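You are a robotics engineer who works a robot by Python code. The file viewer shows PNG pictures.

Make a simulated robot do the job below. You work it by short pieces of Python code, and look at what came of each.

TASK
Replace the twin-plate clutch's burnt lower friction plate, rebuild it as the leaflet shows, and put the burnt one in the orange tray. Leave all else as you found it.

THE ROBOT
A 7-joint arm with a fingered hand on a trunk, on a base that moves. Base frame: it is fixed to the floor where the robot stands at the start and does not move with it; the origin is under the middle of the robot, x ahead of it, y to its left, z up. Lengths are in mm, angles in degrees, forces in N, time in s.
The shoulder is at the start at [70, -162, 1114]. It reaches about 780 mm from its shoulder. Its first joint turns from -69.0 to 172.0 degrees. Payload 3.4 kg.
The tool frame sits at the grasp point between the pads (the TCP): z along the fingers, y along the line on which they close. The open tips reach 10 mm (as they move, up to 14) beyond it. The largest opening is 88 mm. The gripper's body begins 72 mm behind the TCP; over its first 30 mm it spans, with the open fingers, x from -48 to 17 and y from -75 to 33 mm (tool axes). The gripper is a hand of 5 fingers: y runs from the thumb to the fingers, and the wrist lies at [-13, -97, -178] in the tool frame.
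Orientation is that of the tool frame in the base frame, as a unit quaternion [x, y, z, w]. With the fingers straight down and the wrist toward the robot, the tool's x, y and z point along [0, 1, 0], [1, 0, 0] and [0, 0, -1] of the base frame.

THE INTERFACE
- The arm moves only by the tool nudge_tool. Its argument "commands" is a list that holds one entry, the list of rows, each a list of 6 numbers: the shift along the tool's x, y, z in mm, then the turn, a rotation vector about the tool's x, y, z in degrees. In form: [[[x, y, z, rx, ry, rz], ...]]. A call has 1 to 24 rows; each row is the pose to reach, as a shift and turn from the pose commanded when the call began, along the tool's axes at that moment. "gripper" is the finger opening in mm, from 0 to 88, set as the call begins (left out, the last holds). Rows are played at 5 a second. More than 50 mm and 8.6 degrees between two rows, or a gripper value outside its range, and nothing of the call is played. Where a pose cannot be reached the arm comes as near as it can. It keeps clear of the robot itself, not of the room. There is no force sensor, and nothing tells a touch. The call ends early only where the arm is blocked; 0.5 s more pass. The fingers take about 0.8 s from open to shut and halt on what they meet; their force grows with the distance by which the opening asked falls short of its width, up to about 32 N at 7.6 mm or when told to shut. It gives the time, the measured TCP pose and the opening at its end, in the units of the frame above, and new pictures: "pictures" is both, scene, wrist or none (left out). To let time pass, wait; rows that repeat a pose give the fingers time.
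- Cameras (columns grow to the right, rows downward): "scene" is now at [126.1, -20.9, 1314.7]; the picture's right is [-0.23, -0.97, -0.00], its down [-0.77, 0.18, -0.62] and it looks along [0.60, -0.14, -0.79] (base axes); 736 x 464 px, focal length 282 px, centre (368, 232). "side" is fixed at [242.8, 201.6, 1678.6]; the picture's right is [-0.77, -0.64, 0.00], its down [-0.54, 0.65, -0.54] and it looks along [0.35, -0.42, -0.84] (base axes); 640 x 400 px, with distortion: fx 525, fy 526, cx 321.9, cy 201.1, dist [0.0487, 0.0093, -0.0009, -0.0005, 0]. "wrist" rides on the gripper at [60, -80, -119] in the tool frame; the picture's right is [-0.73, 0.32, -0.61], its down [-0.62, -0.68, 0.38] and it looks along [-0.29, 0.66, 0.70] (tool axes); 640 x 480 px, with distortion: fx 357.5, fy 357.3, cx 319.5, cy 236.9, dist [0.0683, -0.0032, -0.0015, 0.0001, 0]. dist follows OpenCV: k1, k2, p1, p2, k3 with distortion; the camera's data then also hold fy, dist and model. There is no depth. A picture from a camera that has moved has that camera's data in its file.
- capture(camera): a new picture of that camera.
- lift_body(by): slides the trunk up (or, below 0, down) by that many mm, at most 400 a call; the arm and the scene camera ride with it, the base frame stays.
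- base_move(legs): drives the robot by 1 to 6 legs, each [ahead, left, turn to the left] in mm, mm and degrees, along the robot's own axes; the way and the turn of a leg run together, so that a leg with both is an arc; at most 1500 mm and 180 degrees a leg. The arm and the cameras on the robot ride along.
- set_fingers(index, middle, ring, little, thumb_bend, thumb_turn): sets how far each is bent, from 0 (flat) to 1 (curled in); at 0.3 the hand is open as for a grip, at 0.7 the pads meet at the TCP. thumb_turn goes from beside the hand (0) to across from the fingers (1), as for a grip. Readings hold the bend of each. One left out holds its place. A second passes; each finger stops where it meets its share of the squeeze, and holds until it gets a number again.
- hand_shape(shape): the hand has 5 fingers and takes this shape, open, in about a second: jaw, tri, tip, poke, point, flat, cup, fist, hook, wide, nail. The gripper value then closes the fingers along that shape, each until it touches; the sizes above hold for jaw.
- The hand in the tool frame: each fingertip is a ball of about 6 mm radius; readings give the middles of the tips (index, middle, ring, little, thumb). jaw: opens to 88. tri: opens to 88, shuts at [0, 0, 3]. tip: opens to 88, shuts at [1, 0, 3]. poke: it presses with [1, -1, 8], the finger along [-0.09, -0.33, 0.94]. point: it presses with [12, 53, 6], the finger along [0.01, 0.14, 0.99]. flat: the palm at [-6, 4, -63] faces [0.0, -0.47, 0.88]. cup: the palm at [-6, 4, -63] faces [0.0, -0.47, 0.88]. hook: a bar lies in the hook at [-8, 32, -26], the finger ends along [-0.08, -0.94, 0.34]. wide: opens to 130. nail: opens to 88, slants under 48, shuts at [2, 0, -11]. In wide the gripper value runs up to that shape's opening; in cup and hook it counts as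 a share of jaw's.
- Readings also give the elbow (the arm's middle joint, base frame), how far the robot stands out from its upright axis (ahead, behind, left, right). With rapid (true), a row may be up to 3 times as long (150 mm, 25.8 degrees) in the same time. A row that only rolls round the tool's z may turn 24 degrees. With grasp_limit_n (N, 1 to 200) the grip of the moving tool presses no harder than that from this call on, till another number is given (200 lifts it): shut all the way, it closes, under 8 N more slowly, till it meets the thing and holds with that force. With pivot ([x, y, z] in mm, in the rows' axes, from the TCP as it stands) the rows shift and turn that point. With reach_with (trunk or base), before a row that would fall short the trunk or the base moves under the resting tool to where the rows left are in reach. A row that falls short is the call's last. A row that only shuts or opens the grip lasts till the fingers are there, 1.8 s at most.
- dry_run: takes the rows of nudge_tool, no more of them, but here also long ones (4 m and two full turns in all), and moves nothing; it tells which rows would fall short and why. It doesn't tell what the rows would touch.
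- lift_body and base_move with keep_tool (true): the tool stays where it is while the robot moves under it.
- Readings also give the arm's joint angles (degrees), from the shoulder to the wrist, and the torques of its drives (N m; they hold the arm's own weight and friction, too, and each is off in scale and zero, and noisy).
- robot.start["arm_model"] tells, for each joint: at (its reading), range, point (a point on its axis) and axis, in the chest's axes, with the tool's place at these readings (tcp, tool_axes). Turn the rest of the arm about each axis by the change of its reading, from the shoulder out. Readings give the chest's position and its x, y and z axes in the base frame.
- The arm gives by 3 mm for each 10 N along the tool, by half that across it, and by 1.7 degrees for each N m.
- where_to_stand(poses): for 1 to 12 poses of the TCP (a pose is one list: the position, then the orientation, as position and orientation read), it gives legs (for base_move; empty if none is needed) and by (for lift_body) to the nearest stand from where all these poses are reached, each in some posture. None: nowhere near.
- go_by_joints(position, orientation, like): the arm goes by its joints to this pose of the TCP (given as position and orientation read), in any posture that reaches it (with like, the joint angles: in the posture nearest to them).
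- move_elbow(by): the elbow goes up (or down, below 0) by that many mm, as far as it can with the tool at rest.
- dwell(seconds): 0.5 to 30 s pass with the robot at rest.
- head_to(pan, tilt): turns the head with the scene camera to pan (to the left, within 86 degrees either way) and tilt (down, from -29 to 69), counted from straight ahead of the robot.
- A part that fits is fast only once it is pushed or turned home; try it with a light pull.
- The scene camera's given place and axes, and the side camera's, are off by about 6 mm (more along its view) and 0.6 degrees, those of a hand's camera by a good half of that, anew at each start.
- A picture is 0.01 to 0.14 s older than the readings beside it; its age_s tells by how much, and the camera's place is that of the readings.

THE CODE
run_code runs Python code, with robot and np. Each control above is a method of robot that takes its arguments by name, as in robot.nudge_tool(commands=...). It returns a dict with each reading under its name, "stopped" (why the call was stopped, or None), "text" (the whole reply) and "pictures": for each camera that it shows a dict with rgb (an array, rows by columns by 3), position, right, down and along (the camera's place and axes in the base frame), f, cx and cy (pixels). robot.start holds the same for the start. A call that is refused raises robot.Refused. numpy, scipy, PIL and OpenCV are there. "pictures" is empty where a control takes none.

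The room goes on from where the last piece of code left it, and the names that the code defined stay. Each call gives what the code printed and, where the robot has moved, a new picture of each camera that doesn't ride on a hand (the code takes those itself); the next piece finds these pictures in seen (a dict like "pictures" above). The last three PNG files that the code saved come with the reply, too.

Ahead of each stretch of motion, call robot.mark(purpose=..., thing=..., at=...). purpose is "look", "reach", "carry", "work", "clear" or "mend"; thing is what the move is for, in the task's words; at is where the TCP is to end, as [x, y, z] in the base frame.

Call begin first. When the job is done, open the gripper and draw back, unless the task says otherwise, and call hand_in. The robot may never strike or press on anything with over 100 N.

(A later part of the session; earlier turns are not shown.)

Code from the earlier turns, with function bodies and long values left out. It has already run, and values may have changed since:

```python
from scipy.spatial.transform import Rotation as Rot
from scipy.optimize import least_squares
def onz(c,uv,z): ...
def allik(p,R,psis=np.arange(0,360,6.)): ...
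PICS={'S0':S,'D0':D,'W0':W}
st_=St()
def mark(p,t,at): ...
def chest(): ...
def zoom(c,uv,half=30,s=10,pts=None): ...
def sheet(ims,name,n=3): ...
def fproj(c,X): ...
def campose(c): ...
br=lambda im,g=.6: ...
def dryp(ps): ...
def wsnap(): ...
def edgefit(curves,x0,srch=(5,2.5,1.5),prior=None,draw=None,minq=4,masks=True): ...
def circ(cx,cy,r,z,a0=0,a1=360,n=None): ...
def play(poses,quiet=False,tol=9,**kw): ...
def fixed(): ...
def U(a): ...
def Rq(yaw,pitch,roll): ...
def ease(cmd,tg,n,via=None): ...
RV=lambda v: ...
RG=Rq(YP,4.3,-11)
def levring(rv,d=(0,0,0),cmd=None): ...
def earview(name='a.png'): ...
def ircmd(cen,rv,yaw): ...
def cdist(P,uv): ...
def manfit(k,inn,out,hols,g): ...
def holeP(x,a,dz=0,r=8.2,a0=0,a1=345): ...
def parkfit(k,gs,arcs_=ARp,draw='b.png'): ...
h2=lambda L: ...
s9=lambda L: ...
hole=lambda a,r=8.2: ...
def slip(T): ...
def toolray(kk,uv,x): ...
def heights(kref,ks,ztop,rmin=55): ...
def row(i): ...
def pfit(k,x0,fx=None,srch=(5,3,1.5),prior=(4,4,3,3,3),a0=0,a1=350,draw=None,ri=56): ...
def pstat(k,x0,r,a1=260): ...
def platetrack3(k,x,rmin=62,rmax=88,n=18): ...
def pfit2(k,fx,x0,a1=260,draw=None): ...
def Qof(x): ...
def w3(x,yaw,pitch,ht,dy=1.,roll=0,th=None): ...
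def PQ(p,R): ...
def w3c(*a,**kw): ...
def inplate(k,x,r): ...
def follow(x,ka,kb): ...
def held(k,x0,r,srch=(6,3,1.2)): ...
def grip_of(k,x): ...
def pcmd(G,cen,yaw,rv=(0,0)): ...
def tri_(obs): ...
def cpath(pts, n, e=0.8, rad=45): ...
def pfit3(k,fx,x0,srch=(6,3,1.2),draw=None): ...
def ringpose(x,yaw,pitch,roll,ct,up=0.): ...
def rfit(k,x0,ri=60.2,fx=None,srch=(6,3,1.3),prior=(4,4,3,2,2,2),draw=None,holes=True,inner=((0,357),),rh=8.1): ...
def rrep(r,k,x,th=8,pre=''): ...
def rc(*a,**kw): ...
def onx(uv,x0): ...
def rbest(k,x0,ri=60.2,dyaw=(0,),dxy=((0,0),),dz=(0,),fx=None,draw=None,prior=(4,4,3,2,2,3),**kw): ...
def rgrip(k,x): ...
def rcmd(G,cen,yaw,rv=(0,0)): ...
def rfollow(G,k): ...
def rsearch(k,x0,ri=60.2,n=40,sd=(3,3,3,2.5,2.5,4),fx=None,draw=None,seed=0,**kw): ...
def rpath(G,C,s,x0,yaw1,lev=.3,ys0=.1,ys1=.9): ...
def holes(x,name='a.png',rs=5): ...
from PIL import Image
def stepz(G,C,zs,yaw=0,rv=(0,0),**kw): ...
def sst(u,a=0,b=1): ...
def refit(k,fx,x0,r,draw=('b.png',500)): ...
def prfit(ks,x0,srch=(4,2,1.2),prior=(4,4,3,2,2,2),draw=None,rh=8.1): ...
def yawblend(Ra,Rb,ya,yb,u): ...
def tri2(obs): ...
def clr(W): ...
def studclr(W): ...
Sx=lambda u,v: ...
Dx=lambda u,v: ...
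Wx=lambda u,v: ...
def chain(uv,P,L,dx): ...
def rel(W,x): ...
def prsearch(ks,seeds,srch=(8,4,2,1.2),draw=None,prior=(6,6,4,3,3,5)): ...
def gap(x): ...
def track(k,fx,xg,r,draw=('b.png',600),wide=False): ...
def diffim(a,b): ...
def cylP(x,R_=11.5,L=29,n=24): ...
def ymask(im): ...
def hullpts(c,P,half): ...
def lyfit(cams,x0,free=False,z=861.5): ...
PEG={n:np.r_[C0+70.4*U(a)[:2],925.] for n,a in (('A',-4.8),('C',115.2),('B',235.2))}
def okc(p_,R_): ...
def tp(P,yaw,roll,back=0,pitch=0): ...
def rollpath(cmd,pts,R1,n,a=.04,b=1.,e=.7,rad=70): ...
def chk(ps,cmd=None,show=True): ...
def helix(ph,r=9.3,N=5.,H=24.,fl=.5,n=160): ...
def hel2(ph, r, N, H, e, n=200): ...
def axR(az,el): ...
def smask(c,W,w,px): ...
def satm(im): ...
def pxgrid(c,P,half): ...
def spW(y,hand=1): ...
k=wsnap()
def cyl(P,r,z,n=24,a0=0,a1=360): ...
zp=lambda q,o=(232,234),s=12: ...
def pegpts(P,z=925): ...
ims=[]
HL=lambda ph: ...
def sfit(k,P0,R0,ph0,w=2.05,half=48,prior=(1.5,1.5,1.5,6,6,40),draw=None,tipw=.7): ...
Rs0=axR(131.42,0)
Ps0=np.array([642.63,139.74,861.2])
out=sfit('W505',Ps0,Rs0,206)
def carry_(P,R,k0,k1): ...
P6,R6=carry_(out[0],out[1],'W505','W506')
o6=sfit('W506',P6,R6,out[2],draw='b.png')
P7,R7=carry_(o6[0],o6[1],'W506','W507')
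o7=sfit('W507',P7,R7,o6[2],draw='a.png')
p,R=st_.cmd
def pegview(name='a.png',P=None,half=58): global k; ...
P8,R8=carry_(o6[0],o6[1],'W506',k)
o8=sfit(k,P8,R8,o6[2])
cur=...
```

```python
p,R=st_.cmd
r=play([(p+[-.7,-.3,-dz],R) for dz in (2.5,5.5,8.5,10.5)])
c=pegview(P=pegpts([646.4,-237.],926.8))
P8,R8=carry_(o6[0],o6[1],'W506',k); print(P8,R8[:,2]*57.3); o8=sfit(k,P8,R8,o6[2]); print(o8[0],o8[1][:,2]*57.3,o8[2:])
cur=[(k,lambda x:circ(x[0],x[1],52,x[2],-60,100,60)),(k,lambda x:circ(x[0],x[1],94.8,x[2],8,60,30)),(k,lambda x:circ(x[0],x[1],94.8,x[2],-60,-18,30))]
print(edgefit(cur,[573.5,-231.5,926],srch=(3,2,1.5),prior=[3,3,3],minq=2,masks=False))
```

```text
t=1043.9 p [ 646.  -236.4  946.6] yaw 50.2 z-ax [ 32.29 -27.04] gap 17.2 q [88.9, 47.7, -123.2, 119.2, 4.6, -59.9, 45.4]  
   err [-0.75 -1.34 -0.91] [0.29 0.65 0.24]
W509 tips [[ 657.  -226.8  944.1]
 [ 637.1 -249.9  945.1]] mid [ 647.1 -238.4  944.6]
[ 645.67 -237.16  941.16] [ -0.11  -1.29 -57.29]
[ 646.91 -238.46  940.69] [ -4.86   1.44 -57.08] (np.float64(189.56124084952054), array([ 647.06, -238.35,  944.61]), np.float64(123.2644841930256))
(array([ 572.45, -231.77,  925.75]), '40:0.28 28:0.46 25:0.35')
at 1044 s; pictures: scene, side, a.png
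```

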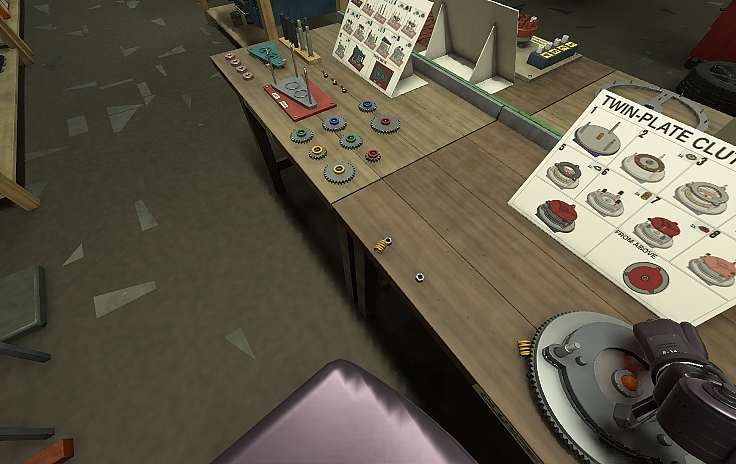

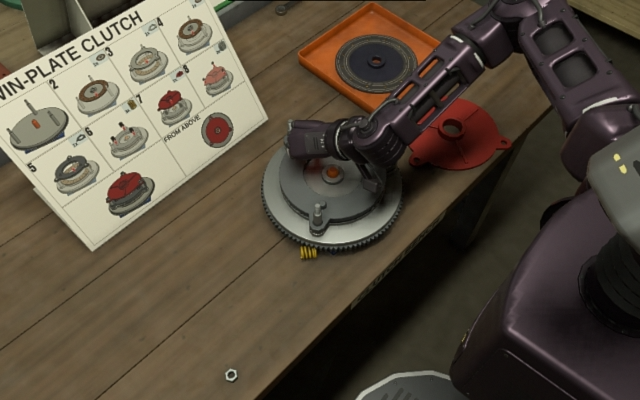

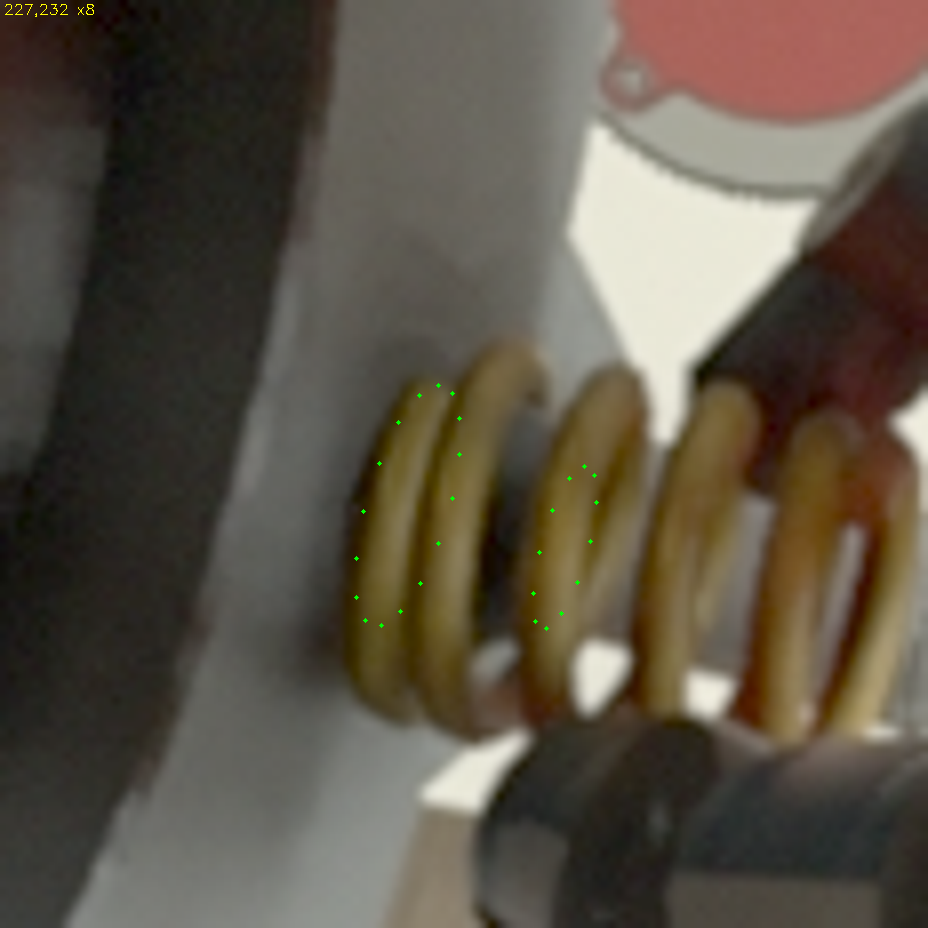

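```python
p,R=st_.cmd
r=play([(p+[0,.3,-1.2],R)])
mark('clear','first spring',p+[0,0,50])
r=play([st_.cmd]*2,gripper=34)
c=pegview(P=pegpts([646.4,-237.],926.3))
S3=np.array([528,-107.7,861.2])
for yaw in (25,30,35,40,45,50):
    print(yaw,' '.join('%d%s'%(ro,okc(*tp(S3+4*np.r_[U(115)[:2],0],yaw,ro))) for ro in (-25,-30,-35,-40,-45,-50)))
```

```text
t=1044.4 p [ 648.1 -236.8  946.4] yaw 50.2 z-ax [ 32.29 -27.04] gap 17.2 q [88.8, 47.6, -123.1, 119.0, 4.5, -59.9, 45.4]  
   err [ 1.35 -2.04  0.09] [0.29 0.65 0.24]
t=1045.8 p [ 648.2 -236.8  946.4] yaw 50.2 z-ax [ 32.29 -27.04] gap 33.7 q [88.8, 47.6, -123.1, 119.0, 4.5, -59.9, 45.4]  
   err [ 1.45 -2.04  0.09] [0.29 0.65 0.24]
W510 tips [[ 663.5 -221.4  943.5]
 [ 632.5 -256.5  944.6]] mid [ 648.  -238.9  944. ]
25 -25. -30. -35. -40. -45. -50.
30 -25. -30. -35. -40. -45. -50.
35 -25. -30. -35. -40. -45. -50.
40 -25. -30. -35. -40. -45. -50.
45 -25. -30. -35. -40. -45. -50.
50 -25. -30. -35. -40. -45. -50.
at 1046 s; pictures: scene, side, a.png
```

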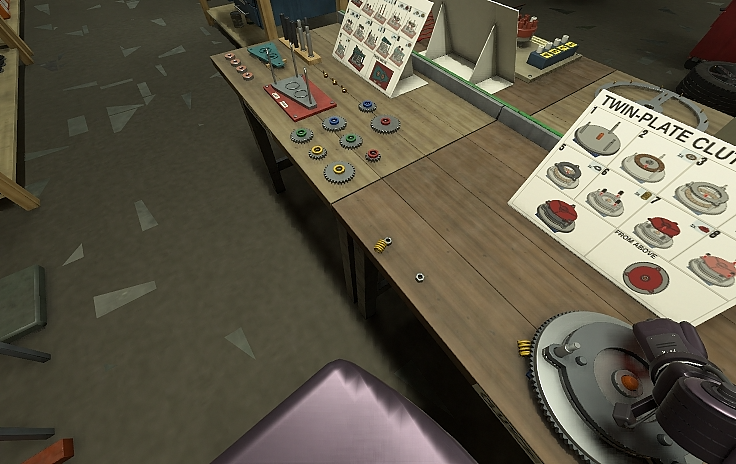

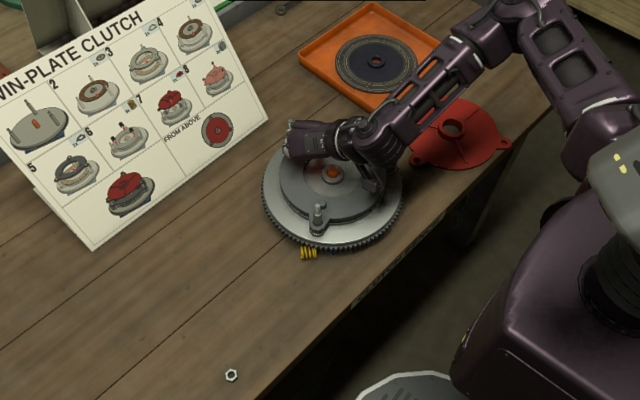

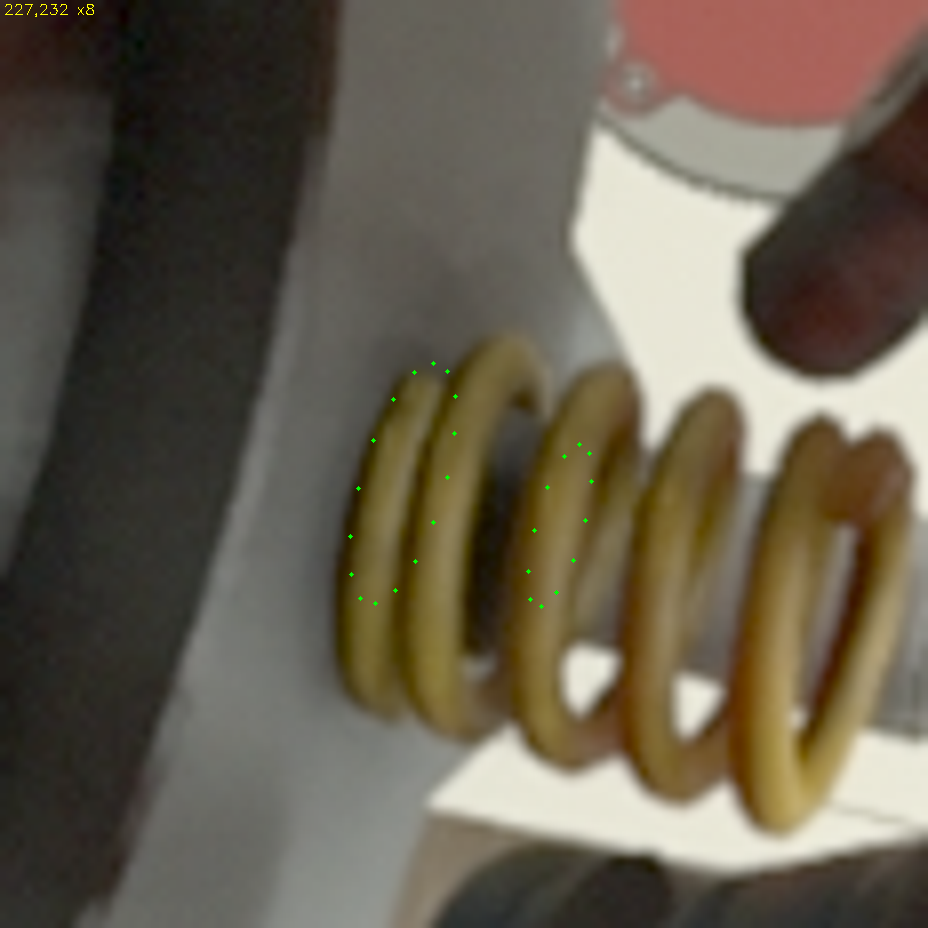

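```python
p0,R0=st_.cmd
tg=tp(S3+32*np.r_[U(122)[:2],0]+[0,0,8],35,-50)
ps=rollpath(st_.cmd,[p0+[-8,8,55],[560,-75,1000],tg[0]+[8,6,60],tg[0]],tg[1],18,a=.15,b=.8,rad=50)
print(chk(ps)); t=dryp(ps); print(t)
```

```text
[ 646. -234.  954.] 8 0.0 cam [ 496. -212.  989.] stud 16 zmin 951
[ 644. -231.  965.] 12 0.0 cam [ 494. -210. 1000.] stud 19 zmin 963
[ 640. -225.  979.] 15 0.0 cam [ 490. -204. 1014.] stud 26 zmin 976
[ 633. -214.  992.] 18 0.1 cam [ 483. -193. 1027.] stud 41 zmin 989
[ 624. -198.  999.] 20 1.4 cam [ 474. -172. 1034.] stud 60 zmin 997
[ 613. -178. 1001.] 23 1.5 cam [ 465. -148. 1035.] stud 76 zmin 998
[ 602. -157. 1001.] 24 1.6 cam [ 454. -123. 1034.] stud 58 zmin 998
[ 591. -134. 1001.] 25 1.7 cam [ 444.  -96. 1034.] stud 39 zmin 998
[ 579. -112. 1000.] 26 1.7 cam [ 433.  -69. 1033.] stud 27 zmin 998
[566. -90. 996.] 25 1.7 cam [ 421.  -43. 1028.] stud 27 zmin 994
[550. -77. 982.] 25 1.7 cam [ 407.  -26. 1014.] stud 32 zmin 980
[537. -74. 962.] 24 1.6 cam [395. -18. 993.] stud 37 zmin 960
[527. -74. 942.] 23 1.5 cam [386. -14. 973.] stud 41 zmin 940
[519. -74. 923.] 21 0.4 cam [379. -14. 953.] stud 44 zmin 921
[515. -75. 905.] 18 0.0 cam [375. -15. 936.] stud 46 zmin 903
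[512. -77. 890.] 15 0.0 cam [372. -16. 921.] stud 46 zmin 888
[511. -78. 879.] 12 0.0 cam [371. -18. 909.] stud 46 zmin 876
[510. -79. 871.] 8 0.0 cam [370. -18. 902.] stud 47 zmin 869
[25.6  1.7]
would fall short: row 13, 14, 15, 16, 17, 18 (row 13: the arm would meet the robot's body; short by 18.0 mm and 1.0 degrees; another posture of the arm reaches the last pose; with reach_with the robot looks for a place from which the rows are in reach)
fingertips at the last pose, as now bent (base frame): [[530.0, -68.0, 869.0], [493.0, -60.0, 904.0], [493.0, -63.0, 919.0], [493.0, -66.0, 930.0], [491.0, -94.0, 871.0]]
at 1046 s; pictures: scene, side
```

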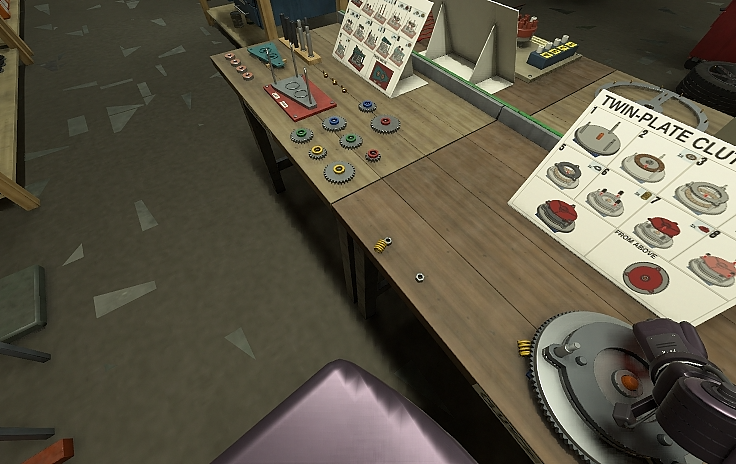

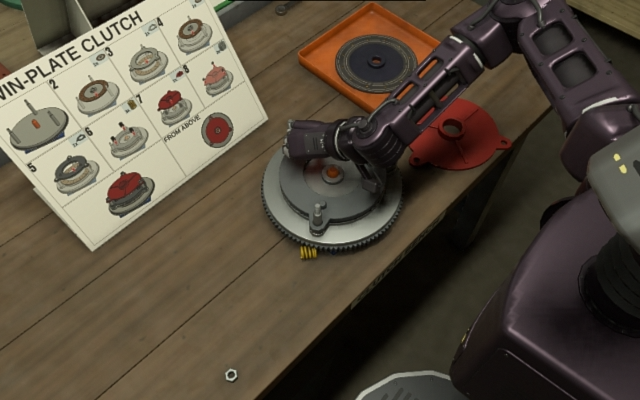

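```python
for off,dz in ((4,0),(15,4),(22,25),(25,60)):
  print('off',off,dz)
  for yaw in (20,28,35,45):
    print('  ',yaw,' '.join('%d%s'%(ro,okc(*tp(S3+off*np.r_[U(115)[:2],0]+[0,0,dz],yaw,ro))) for ro in (-30,-35,-40,-45,-50)))
```

```text
off 4 0
   20 -30. -35. -40. -45. -50.
   28 -30. -35. -40. -45. -50.
   35 -30. -35. -40. -45. -50.
   45 -30. -35. -40. -45. -50.
off 15 4
   20 -30. -35X -40X -45X -50.
   28 -30. -35. -40. -45. -50.
   35 -30. -35. -40. -45. -50.
   45 -30. -35. -40. -45. -50.
off 22 25
   20 -30. -35. -40X -45X -50X
   28 -30. -35. -40. -45. -50.
   35 -30. -35. -40. -45. -50.
   45 -30. -35. -40. -45. -50.
off 25 60
   20 -30. -35. -40p -45X -50X
   28 -30. -35. -40p -45X -50X
   35 -30. -35. -40p -45X -50.
   45 -30. -35. -40. -45. -50.
at 1046 s; pictures: scene, side
```

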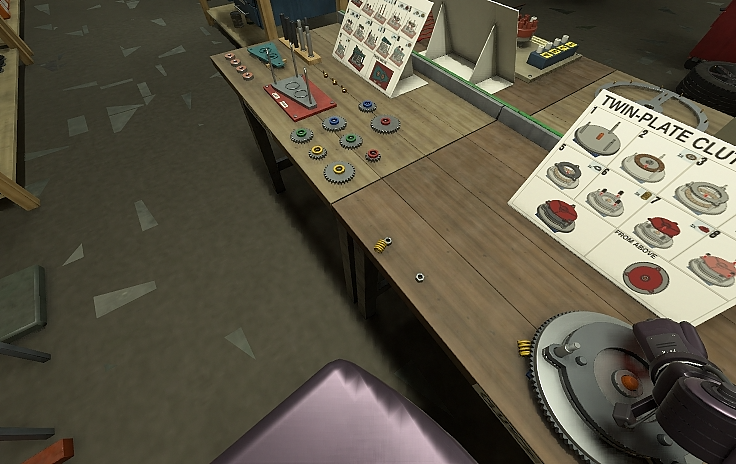

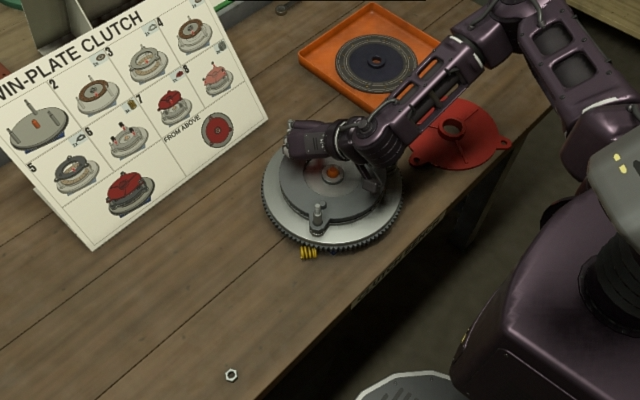

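```python
cands={}
for yaw,ro in ((38,-50),(38,-46),(42,-50),(35,-50)):
    tg=tp(S3+24*np.r_[U(100)[:2],0]+[0,0,4],yaw,ro)
    ps=rollpath(st_.cmd,[p0+[-8,8,55],[580,-70,1000],tg[0]+[24,14,45],tg[0]],tg[1],18,a=.55,b=1,rad=50)
    fin=tp(S3+4*np.r_[U(115)[:2],0],yaw,ro)
    t=dryp(ps+ease(ps[-1],fin,3)); print(yaw,ro,t.split('fingertips')[0]); cands[yaw,ro]=ps
print(chk(cands[38,-50]))
```

```text
38 -50 would fall short: row 13, 14, 15, 16, 17, 18, 19, 20, 21 (row 13: joint 3, 6 at its end (1 is at the shoulder); short by 12.0 mm and 1.0 degrees; another posture of the arm reaches the last pose; with reach_with the robot looks for a place from which the rows are in reach)

38 -46 would fall short: row 14, 15, 16, 17, 18, 19, 20, 21 (row 14: joint 3, 6 at its end (1 is at the shoulder); short by 22.0 mm and 2.0 degrees; another posture of the arm reaches the last pose; with reach_with the robot looks for a place from which the rows are in reach)

42 -50 would fall short: row 13, 14, 15, 16, 17, 18, 19, 20, 21 (row 13: joint 3, 6 at its end (1 is at the shoulder); short by 13.0 mm and 1.0 degrees; another posture of the arm reaches the last pose; with reach_with the robot looks for a place from which the rows are in reach)

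35 -50 would fall short: row 13, 14, 15, 16, 17, 18, 19, 20, 21 (row 13: joint 3, 6 at its end (1 is at the shoulder); short by 12.0 mm and 1.0 degrees; another posture of the arm reaches the last pose; with reach_with the robot looks for a place from which the rows are in reach)

[ 646. -234.  954.] 8 0.0 cam [ 496. -212.  989.] stud 16 zmin 951
[ 644. -231.  965.] 12 0.0 cam [ 494. -210. 1000.] stud 19 zmin 963
[ 640. -225.  979.] 15 0.0 cam [ 490. -204. 1014.] stud 26 zmin 976
[ 635. -214.  991.] 18 0.0 cam [ 485. -192. 1026.] stud 40 zmin 989
[ 628. -196.  999.] 20 0.0 cam [ 478. -175. 1034.] stud 60 zmin 997
[ 620. -176. 1001.] 22 0.0 cam [ 470. -154. 1036.] stud 78 zmin 998
[ 611. -153. 1001.] 24 0.0 cam [ 461. -132. 1036.] stud 65 zmin 998
[ 602. -130. 1000.] 25 0.0 cam [ 452. -108. 1036.] stud 50 zmin 998
[ 593. -106. 1000.] 25 0.0 cam [ 443.  -85. 1035.] stud 42 zmin 997
[583. -85. 992.] 25 0.7 cam [ 433.  -62. 1027.] stud 40 zmin 990
[571. -72. 975.] 25 2.0 cam [ 422.  -44. 1009.] stud 41 zmin 972
[562. -69. 953.] 24 1.9 cam [414. -36. 986.] stud 40 zmin 950
[554. -70. 932.] 22 1.8 cam [406. -32. 965.] stud 38 zmin 930
[545. -72. 913.] 21 1.6 cam [399. -29. 945.] stud 36 zmin 911
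[538. -74. 897.] 18 1.4 cam [393. -28. 929.] stud 35 zmin 895
[531. -77. 884.] 15 1.2 cam [387. -28. 915.] stud 34 zmin 881
[526. -80. 874.] 12 0.9 cam [383. -29. 905.] stud 34 zmin 871
[522. -82. 867.] 8 0.6 cam [380. -29. 898.] stud 35 zmin 865
[25.4  2. ]
at 1046 s; pictures: scene, side
```

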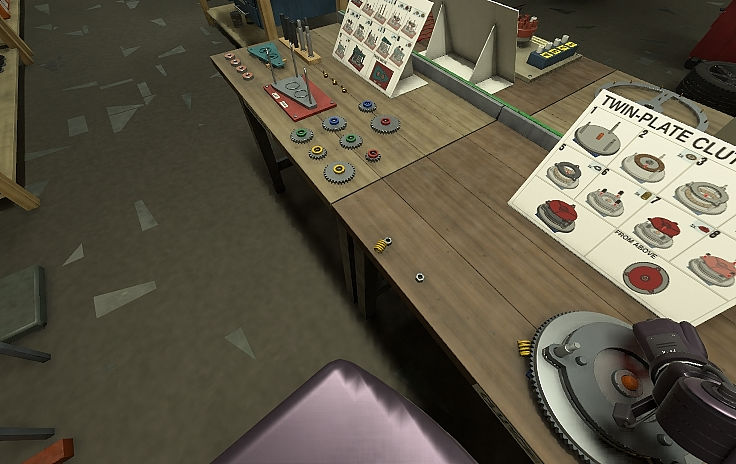

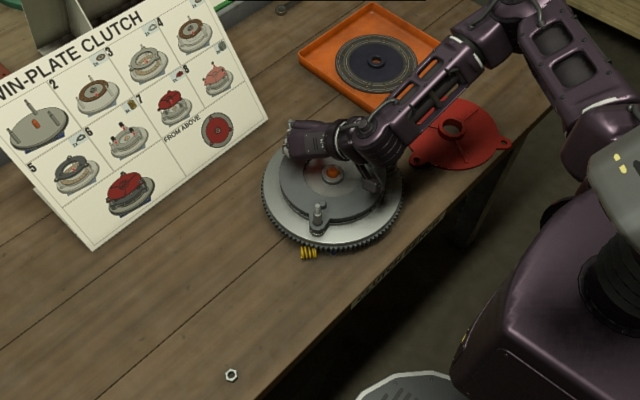

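```python
def posts(ps,dz=0,dxy=(0,0),top=3):
    ch=chest()+[dxy[0],dxy[1],dz]; Q,E=allik(ps[0]-ch,ps[1],np.arange(0,360,4.))
    if not len(Q): return print('   none')
    mg=np.minimum(Q-RG[:,0],RG[:,1]-Q).min(1)
    for s in (-1,1):
        m=Q[:,5]*s>0
        if m.any():
            i=np.where(m)[0][mg[m].argmax()]; print('   br',s,'n',m.sum(),'best mg %.0f'%mg[i],np.round(Q[i]),'elbow',np.round(E[i]+ch),'elbow z range',np.round([E[m,2].min()+ch[2],E[m,2].max()+ch[2]]))
for dz in (-100,0,100):
  for yaw,ro in ((35,-35),(35,-50)):
    print(dz,yaw,ro); posts(tp(S3+15*np.r_[U(115)[:2],0],yaw,ro),dz)
```

```text
-100 35 -35
Traceback (most recent call last):
  File "code621", line 11, in <module>
    print(dz,yaw,ro); posts(tp(S3+15*np.r_[U(115)[:2],0],yaw,ro),dz)
                      ~~~~~^^^^^^^^^^^^^^^^^^^^^^^^^^^^^^^^^^^^^^^^^
  File "code621", line 2, in posts
    ch=chest()+[dxy[0],dxy[1],dz]; Q,E=allik(ps[0]-ch,ps[1],np.arange(0,360,4.))
                                       ~~~~~^^^^^^^^^^^^^^^^^^^^^^^^^^^^^^^^^^^^
  File "code5", line 30, in allik
    Q=np.vstack(out);E=np.vstack(E); ok=((Q>=RG[:,0])&(Q<=RG[:,1])).all(1)
                                          ^^^^^^^^^^
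ValueError: operands could not be broadcast together with shapes (360,7) (3,)
at 1046 s; pictures: none, as the robot has not moved
```

```python
import linecache
KN={'np':np,'Rot':Rot,'robot':robot,'print':lambda *a,**k:None}
s4=''.join(linecache.getlines('code4')); s4=s4[s4.index("AM=robot"):s4.index('def yawrange')]
s5=''.join(linecache.getlines('code5')); s5=s5[:s5.index('Q,E=allik(T0')]
exec(s4,KN); exec(s5,KN)
KRG=KN['RG']
def posts(ps,dz=0,dxy=(0,0)):
    ch=chest()+[dxy[0],dxy[1],dz]; Q,E=KN['allik'](ps[0]-ch,ps[1],np.arange(0,360,4.))
    if not len(Q): return print('   none')
    mg=np.minimum(Q-KRG[:,0],KRG[:,1]-Q).min(1)
    for s in (-1,1):
      for s3 in (-1,1):
        m=(Q[:,5]*s>0)&(Q[:,2]*s3>0)
        if m.any():
            i=np.where(m)[0][mg[m].argmax()]; print('   br',s,s3,'n',m.sum(),'mg %.0f'%mg[i],np.round(Q[i]),'elbow',np.round(E[i]+ch),np.round([E[m,2].min()+ch[2],E[m,2].max()+ch[2]]))
for dz in (-100,0,100):
  for yaw,ro in ((35,-35),(35,-50)):
    print(dz,yaw,ro); posts(tp(S3+15*np.r_[U(115)[:2],0],yaw,ro),dz)
print('S2 pick'); posts(tp([469,237.5,861],104,-50))
print('S3 pick'); posts(tp([550,10,861],110,-52))
print('peg C'); posts(tp(PEG['C']+[0,0,18],50,38))
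print('peg B'); posts(tp(PEG['B']+[0,0,18],92,34))
```

```text
-100 35 -35
   br -1 -1 n 4 mg 3 [ 116.   -7. -144.  134.   39.  -76.  111.] elbow [ 470. -175. 1244.] [1226. 1252.]
   br 1 -1 n 4 mg 3 [ 116.   -7. -144.  134. -141.   76.  -69.] elbow [ 470. -175. 1244.] [1226. 1252.]
-100 35 -50
   br -1 -1 n 4 mg 4 [-10. -19. -35. 130. -51. -74. -42.] elbow [ 160. -117.  843.] [833. 850.]
   br 1 -1 n 4 mg 4 [-10. -19. -35. 130. 129.  74. 138.] elbow [ 160. -117.  843.] [833. 850.]
0 35 -35
   br -1 -1 n 10 mg 11 [-11. -12. -27. 121. -33. -68. -30.] elbow [ 154. -156.  931.] [921. 948.]
   br 1 -1 n 10 mg 11 [-11. -12. -27. 121. 147.  68. 150.] elbow [ 154. -156.  931.] [921. 948.]
0 35 -50
   br -1 -1 n 13 mg 16 [-11.  -7. -36. 115. -51. -64. -19.] elbow [ 151. -179.  927.] [921. 959.]
   br 1 -1 n 11 mg 14 [-13.  -9. -34. 115. 128.  61. 158.] elbow [ 143. -167.  930.] [921. 959.]
100 35 -35
   br -1 -1 n 25 mg 24 [ -7.   2. -35. 102. -35. -57.  -4.] elbow [ 173. -223. 1021.] [1021. 1077.]
   br 1 -1 n 20 mg 12 [-14. -11. -21. 102. 144.  47. 159.] elbow [ 142. -162. 1032.] [1023. 1077.]
100 35 -50
   br -1 -1 n 20 mg 23 [ -7.  -0. -40.  94. -58. -56.   5.] elbow [ 169. -211. 1022.] [1020. 1052.]
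   br 1 -1 n 12 mg 10 [   5.   10.  -59.   94.  132.   71. -162.] elbow [ 228. -262. 1025.] [1020. 1052.]
S2 pick
   br -1 -1 n 31 mg 13 [ 36. -10. -90.  86.  -4. -49. -14.] elbow [ 363. -151.  988.] [ 947. 1128.]
S3 pick
   br -1 -1 n 41 mg 35 [  61.   31. -108.  109.   -9.  -24.    9.] elbow [ 428. -365. 1089.] [ 922. 1191.]
   br 1 -1 n 35 mg 27 [   8.   13.  -35.  109. -137.   52.   85.] elbow [ 252. -284.  932.] [ 922. 1191.]
peg C
   br -1 -1 n 18 mg 36 [ 70.  55. -92.  96. 128. -45. -22.] elbow [ 375. -468. 1161.] [1033. 1232.]
   br 1 -1 n 21 mg 29 [  88.   52. -118.   96.  -32.   37.  143.] elbow [ 396. -459. 1210.] [1033. 1262.]
peg B
   br -1 -1 n 3 mg 1 [  96.   41. -138.   67.  160.  -80.  -84.] elbow [ 434. -418. 1236.] [1229. 1242.]
   br 1 -1 n 3 mg 2 [  98.   39. -143.   67.  -16.   79.   94.] elbow [ 438. -412. 1242.] [1229. 1242.]
at 1046 s; pictures: none, as the robot has not moved
```

```python
def mgn(ps,dz=0,zmin=0):
    ch=chest()+[0,0,dz]; Q,E=KN['allik'](ps[0]-ch,ps[1],np.arange(0,360,4.))
    if not len(Q): return '   -     '
    mg=np.minimum(Q-KRG[:,0],KRG[:,1]-Q).min(1); m=(Q[:,5]<0)&(Q[:,2]<0)&(E[:,2]+ch[2]>zmin)
    if not m.any(): return '   -     '
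    i=np.where(m)[0][mg[m].argmax()]; return '%3.0f(%4.0f)'%(mg[i],E[i,2]+ch[2])
ys=range(-20,161,20); print('        ',' '.join('%9d'%y for y in ys))
for n_ in 'BC':
    for ro in (-48,-38,30,36,42): print(n_,'%4d  '%ro,' '.join(mgn(tp(PEG[n_]+[0,0,18],y,ro)) for y in ys))
for P in ([560,30,861],[520,40,861]):
    for ro in (-50,-30,0,42): print(P[0],'%4d'%ro,' '.join(mgn(tp(P,y,ro)) for y in ys))
for ro in (-50,-42,-35,-30): print('S3 ','%4d'%ro,' '.join(mgn(tp(S3+[-3,7,0],y,ro),zmin=1100) for y in ys))
```

```text
-20         0        20        40        60        80       100       120       140       160
B  -48      -        4( 936)   7( 925)   3(1110)   5(1220)  13(1203)  24(1196)  31(1144)  13(1159)   0(1235)
B  -38      -         -         -        4(1238)   7(1216)  15(1207)  26(1210)  33(1184)  18(1207)   2(1213)
B   30    12(1220)  22(1210)  33(1211)  35(1183)  22(1204)  11(1228)   2(1250)    -         -         -     
B   36    14(1212)  25(1202)  37(1190)  31(1176)  16(1195)   5(1222)    -         -         -         -     
B   42    16(1202)  28(1207)  40(1143)  24(1168)  11(1193)    -         -         -         -         -     
C  -48      -         -        4( 937)   9( 929)   5( 921)   7(1222)  15(1218)  26(1196)  31(1145)  13(1159)
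C  -38     2(1317)   1(1323)   0( 945)   0( 941)   6(1254)   9(1231)  17(1222)  28(1211)  32(1184)  17(1206)
C   30     7(1243)  14(1235)  24(1210)  35(1197)  35(1183)  21(1203)   9(1225)    -         -         -     
C   36     8(1232)  16(1213)  27(1203)  39(1177)  30(1176)  15(1193)   3(1218)    -         -         -     
C   42     9(1208)  18(1203)  30(1194)  40(1143)  24(1167)  10(1191)    -         -         -         -     
560  -50    -         -         -        9( 941)  19( 928)  28( 927)  36(1081)  43(1083)  45(1056)  21(1057)
560  -30    -         -        4(1211)  10(1216)  17(1186)  33(1127)  42(1104)  47(1095)  42(1130)  24(1137)
560    0   9(1225)  15(1219)  20(1187)  31(1152)  40(1128)  42(1118)  38(1130)  30(1156)  18(1169)   3(1168)
560   42  22( 923)  36(1070)  47(1085)  49(1079)  34(1085)  12(1108)    -         -         -         -     
520  -50    -         -         -        7( 939)  18( 925)  26( 923)  31(1089)  36(1092)  46(1084)  27(1059)
520  -30    -         -         -        6(1217)  12(1197)  26(1138)  34(1114)  41(1116)  44(1118)  32(1140)
520    0   5(1228)  11(1231)  16(1211)  26(1163)  36(1139)  42(1115)  39(1129)  33(1150)  24(1173)  13(1184)
520   42  22( 921)  29(1013)  39(1093)  51(1065)  42(1081)  22(1107)    -         -         -         -     
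S3   -50    -         -         -         -         -       19(1112)  23(1127)  32(1135)  22(1106)   7(1108)
S3   -42    -         -         -         -        2(1103)  18(1137)  23(1142)  32(1136)  40(1105)  21(1108)
S3   -35   0(1239)    -         -         -        9(1112)  19(1148)  25(1153)  33(1145)  42(1136)  24(1136)
S3   -30   2(1241)   2(1245)    -        2(1221)  15(1166)  20(1156)  26(1160)  35(1151)  40(1141)  27(1162)
at 1046 s; pictures: none, as the robot has not moved
```

```python
def ypath(cmd,pts,keys,n,e=.7,rad=50):
    """keys: (u,yaw,roll) knots"""
    from scipy.interpolate import PchipInterpolator as PI
    P,s=cpath([cmd[0]]+list(pts),n,e=e,rad=rad); K_=np.array(keys,float); fy,fr=PI(K_[:,0],K_[:,1]),PI(K_[:,0],K_[:,2])
    return [(p_,Rq(float(fy(u)),0,float(fr(u)))) for p_,u in zip(P,s)]
p0=st_.cmd[0]; cands={}
for ym,rm in ((50,-48),(65,-50),(80,-50),(65,-58),(80,-58),(50,-58),(35,-58)):
  for via in ([580,-70,1000],[600,-30,990]):
    yaw,ro=36,-50
    tg=tp(S3+22*np.r_[U(105)[:2],0]+[0,0,4],yaw,ro)
    ps=ypath(st_.cmd,[p0+[-8,8,55],via,tg[0]+[20,22,35],tg[0]],[(0,50,-48),(.15,50,-48),(.62,ym,rm),(1,yaw,ro)],20)
    fin=tp(S3+4*np.r_[U(115)[:2],0],yaw,ro)
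    t=dryp(ps+ease(ps[-1],fin,3)); print(ym,rm,via,chk(ps,show=False),t.split('fingertips')[0][:130].strip()); cands[ym,rm,via[0]]=ps
```

```text
50 -48 [580, -70, 1000] [23.1  2.4] would fall short: row 15, 16, 17, 18, 19, 20, 21, 22, 23 (row 15: joint 3, 6 at its end (1 is at the shoulder); short by 21.0 mm a
50 -48 [600, -30, 990] [25.2  2.4] would fall short: row 15, 16, 17, 18, 19, 20, 21, 22, 23 (row 15: joint 3, 6 at its end (1 is at the shoulder); short by 10.0 mm a
65 -50 [580, -70, 1000] [23.1  4.8] would fall short: row 14, 15, 16, 17, 18, 19, 20, 21, 22, 23 (row 14: joint 3, 6 at its end (1 is at the shoulder); short by 8.0 m
65 -50 [600, -30, 990] [25.2  4.8] would fall short: row 15, 16, 17, 18, 19, 20, 21, 22, 23 (row 15: joint 3, 6 at its end (1 is at the shoulder); short by 16.0 mm a
80 -50 [580, -70, 1000] [23.1  7.3] every row is in reach
80 -50 [600, -30, 990] [25.2  7.3] every row is in reach
65 -58 [580, -70, 1000] [23.1  5. ] would fall short: row 12, 13, 14, 15, 16, 17, 18, 19, 20, 21, 22, 23 (row 12: joint 3, 6 at its end (1 is at the shoulder); short
65 -58 [600, -30, 990] [25.2  5. ] would fall short: row 13, 14, 15, 16, 17, 18, 19, 20, 21, 22, 23 (row 13: joint 3, 6 at its end (1 is at the shoulder); short by 1
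80 -58 [580, -70, 1000] [23.1  7.4] every row is in reach
80 -58 [600, -30, 990] [25.2  7.4] every row is in reach
50 -58 [580, -70, 1000] [23.1  2.7] would fall short: row 11, 12, 13, 14, 15, 16, 17, 18, 19, 20, 21, 22, 23 (row 11: joint 3, 6 at its end (1 is at the shoulder); sh
50 -58 [600, -30, 990] [25.2  2.7] would fall short: row 13, 14, 15, 16, 17, 18, 19, 20, 21, 22, 23 (row 13: joint 3, 6 at its end (1 is at the shoulder); short by 1
35 -58 [580, -70, 1000] [23.1  3.8] would fall short: row 12, 13, 14, 15, 16, 17, 18, 19, 20, 21, 22, 23 (row 12: the arm would meet the robot's body; short by 8.0 mm
35 -58 [600, -30, 990] [25.2  3.8] would fall short: row 13, 14, 15, 16, 17, 18, 19, 20, 21, 22, 23 (row 13: the arm would meet the robot's body; short by 26.0 mm an
at 1046 s; pictures: scene, side
```

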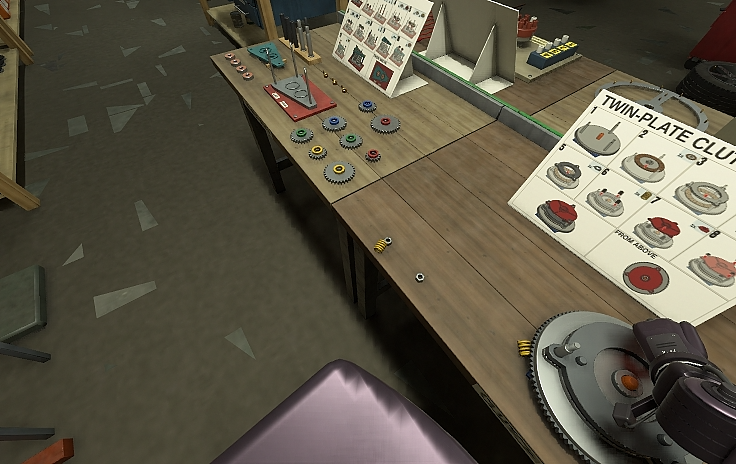

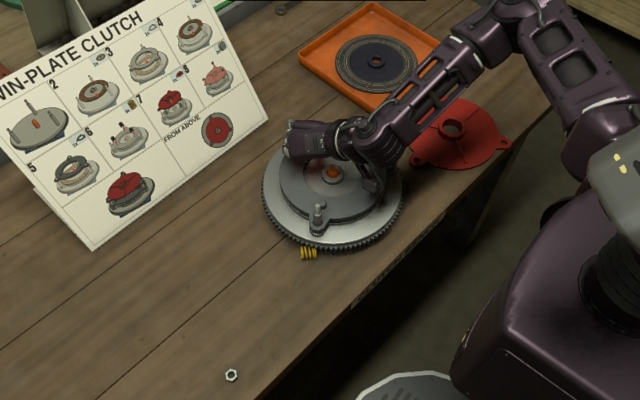

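```python
ps=cands[80,-50,600]; print(chk(ps))
r=play(ps[:3],gripper=44)
mark('reach','second spring',ps[-1][0])
t=dryp(ps[3:]); print(t)
if t.startswith('every'):
    r=play(ps[3:]); print(r['elbow'],r['fingertips'],r['chest position'])
    k=wsnap(); Image.fromarray(br(PICS[k]['rgb'],.6)).resize((1280,960),Image.BICUBIC).save('c.png'); print(k)
```

```text
[ 646. -234.  954.] 8 0.0 cam [ 496. -212.  989.] stud 16 zmin 951
[ 644. -231.  964.] 11 0.0 cam [ 494. -210.  999.] stud 19 zmin 962
[ 641. -226.  977.] 14 0.0 cam [ 491. -204. 1012.] stud 25 zmin 975
[ 638. -215.  989.] 17 0.0 cam [ 488. -193. 1024.] stud 37 zmin 987
[ 633. -198.  997.] 19 0.5 cam [ 483. -178. 1032.] stud 55 zmin 995
[ 629. -177.  998.] 21 2.5 cam [ 478. -163. 1033.] stud 68 zmin 996
[ 625. -155.  997.] 23 4.5 cam [ 473. -153. 1031.] stud 77 zmin 995
[ 620. -131.  996.] 24 5.8 cam [ 469. -144. 1029.] stud 70 zmin 993
[ 615. -107.  994.] 25 6.3 cam [ 466. -136. 1027.] stud 67 zmin 992
[610. -82. 993.] 25 5.6 cam [ 464. -126. 1024.] stud 70 zmin 991
[604. -58. 989.] 25 3.8 cam [ 461. -112. 1020.] stud 77 zmin 987
[591. -43. 975.] 24 1.0 cam [ 449.  -99. 1006.] stud 79 zmin 973
[577. -43. 956.] 24 2.2 cam [433. -93. 986.] stud 70 zmin 953
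[565. -49. 938.] 23 4.7 cam [417. -88. 968.] stud 58 zmin 935
[554. -56. 921.] 21 6.4 cam [403. -78. 951.] stud 48 zmin 918
[544. -63. 906.] 19 7.2 cam [392. -66. 936.] stud 41 zmin 903
[536. -70. 892.] 17 7.3 cam [384. -53. 923.] stud 36 zmin 890
[529. -76. 881.] 14 6.7 cam [381. -42. 912.] stud 34 zmin 879
[524. -81. 873.] 11 5.5 cam [380. -33. 903.] stud 34 zmin 870
[521. -85. 867.] 8 3.9 cam [380. -27. 898.] stud 34 zmin 865
[25.2  7.3]
t=1046.8 p [ 641.6 -226.9  976.9] yaw 50.1 z-ax [ 32.2  -27.09] gap 42.2 q [95.0, 47.5, -123.7, 123.7, 10.3, -62.4, 44.0]  
   err [ 0.26 -1.17 -0.23] [0.35 0.69 0.09]
every row is in reach
fingertips at the last pose, as now bent (base frame): [[545.0, -71.0, 865.0], [504.0, -66.0, 900.0], [503.0, -70.0, 915.0], [503.0, -72.0, 925.0], [498.0, -103.0, 867.0]]
t=1052.3 p [522.  -84.6 868.6] yaw 36.2 z-ax [ 25.52 -35.12] gap 42.2 q [1.4, 5.1, -50.2, 115.9, -44.7, -80.0, -7.7]  
   err [ 1.04 -0.01  1.47] [0.49 0.59 0.16]
[214.8, -234.5, 921.3] [[-0.2, 27.8, 3.3], [-8.3, -3.6, -39.4], [-21.3, -6.5, -47.2], [-30.1, -6.0, -52.0], [0.2, -29.0, 1.7]] [117.3, -68.5, 1228.7]
W511
at 1052 s; pictures: scene, side, c.png
```

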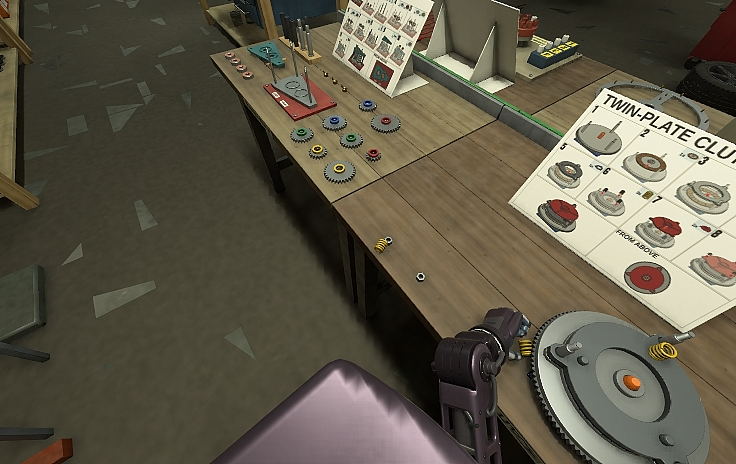

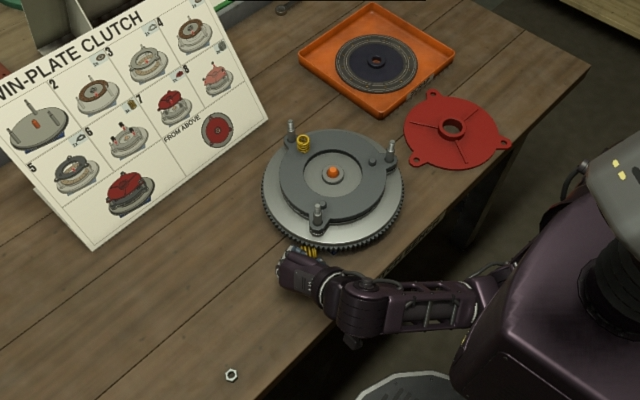

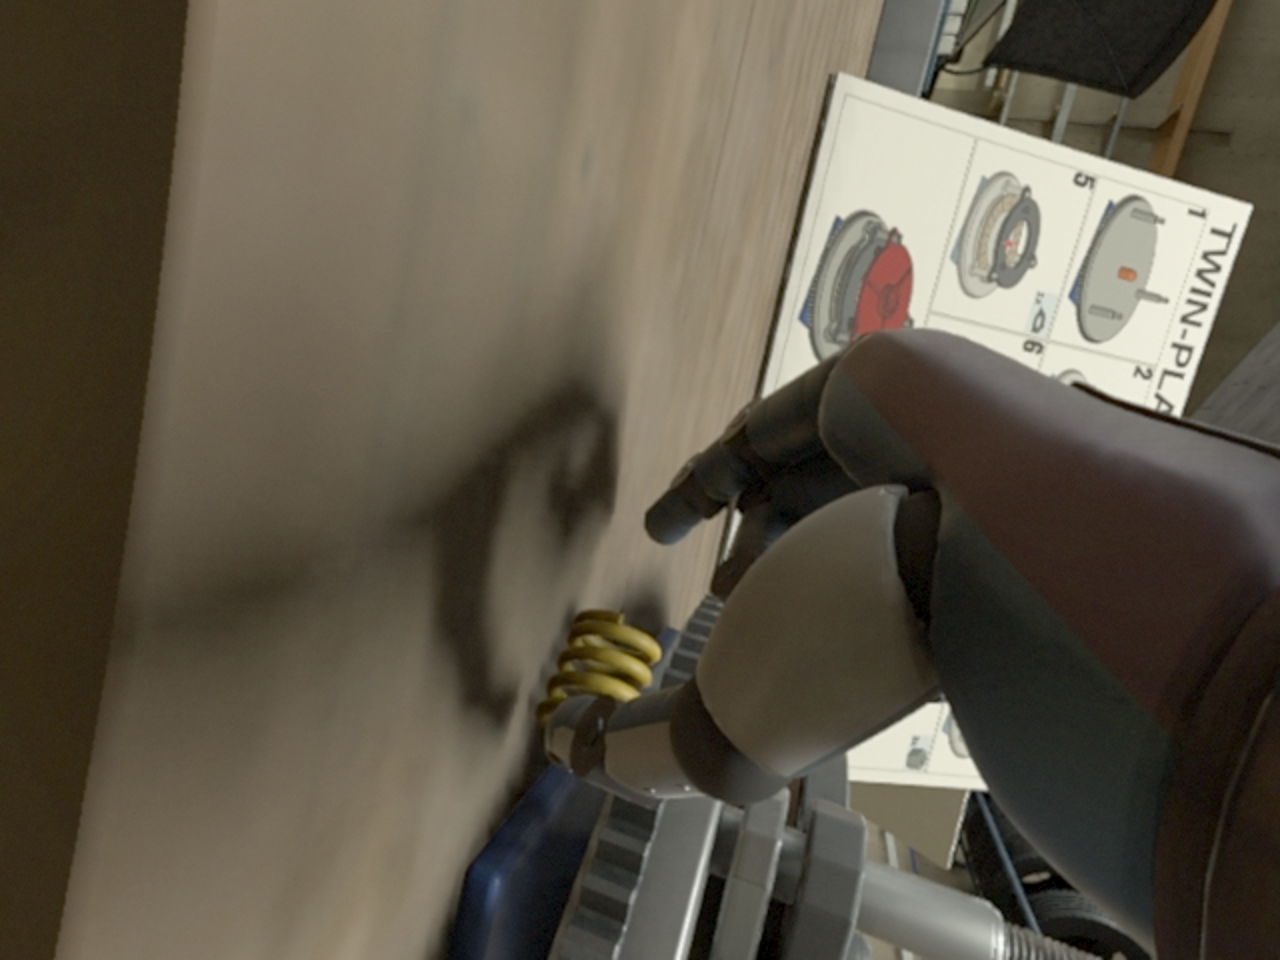

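```python
c=PICS[k]; cb=dict(c); cb['rgb']=br(c['rgb'],.5)
X=cylP(np.r_[S3,35],11,27)
im=zoom(cb,(300,350),70,7,fproj(c,X)); im2=zoom(cb,(270,410),70,7)
sheet([np.rot90(im),np.rot90(im2)],'a.png',2)
print(c['position'],onz(c,[(224,445),(250,415),(325,318)],850))
a,b=fixed()
sheet([zoom(PICS[a],fproj(PICS[a],S3[None])[0],25,14,fproj(PICS[a],X)),zoom(PICS[b],fproj(PICS[b],S3[None])[0],25,14,fproj(PICS[b],X))],'b.png',2)
```

```text
[376.44 -25.32 899.17] [[ 488.07 -135.41  850.  ]
 [ 510.19 -138.19  850.  ]
 [ 640.23 -141.88  850.  ]]
at 1052 s; pictures: a.png, b.png
```

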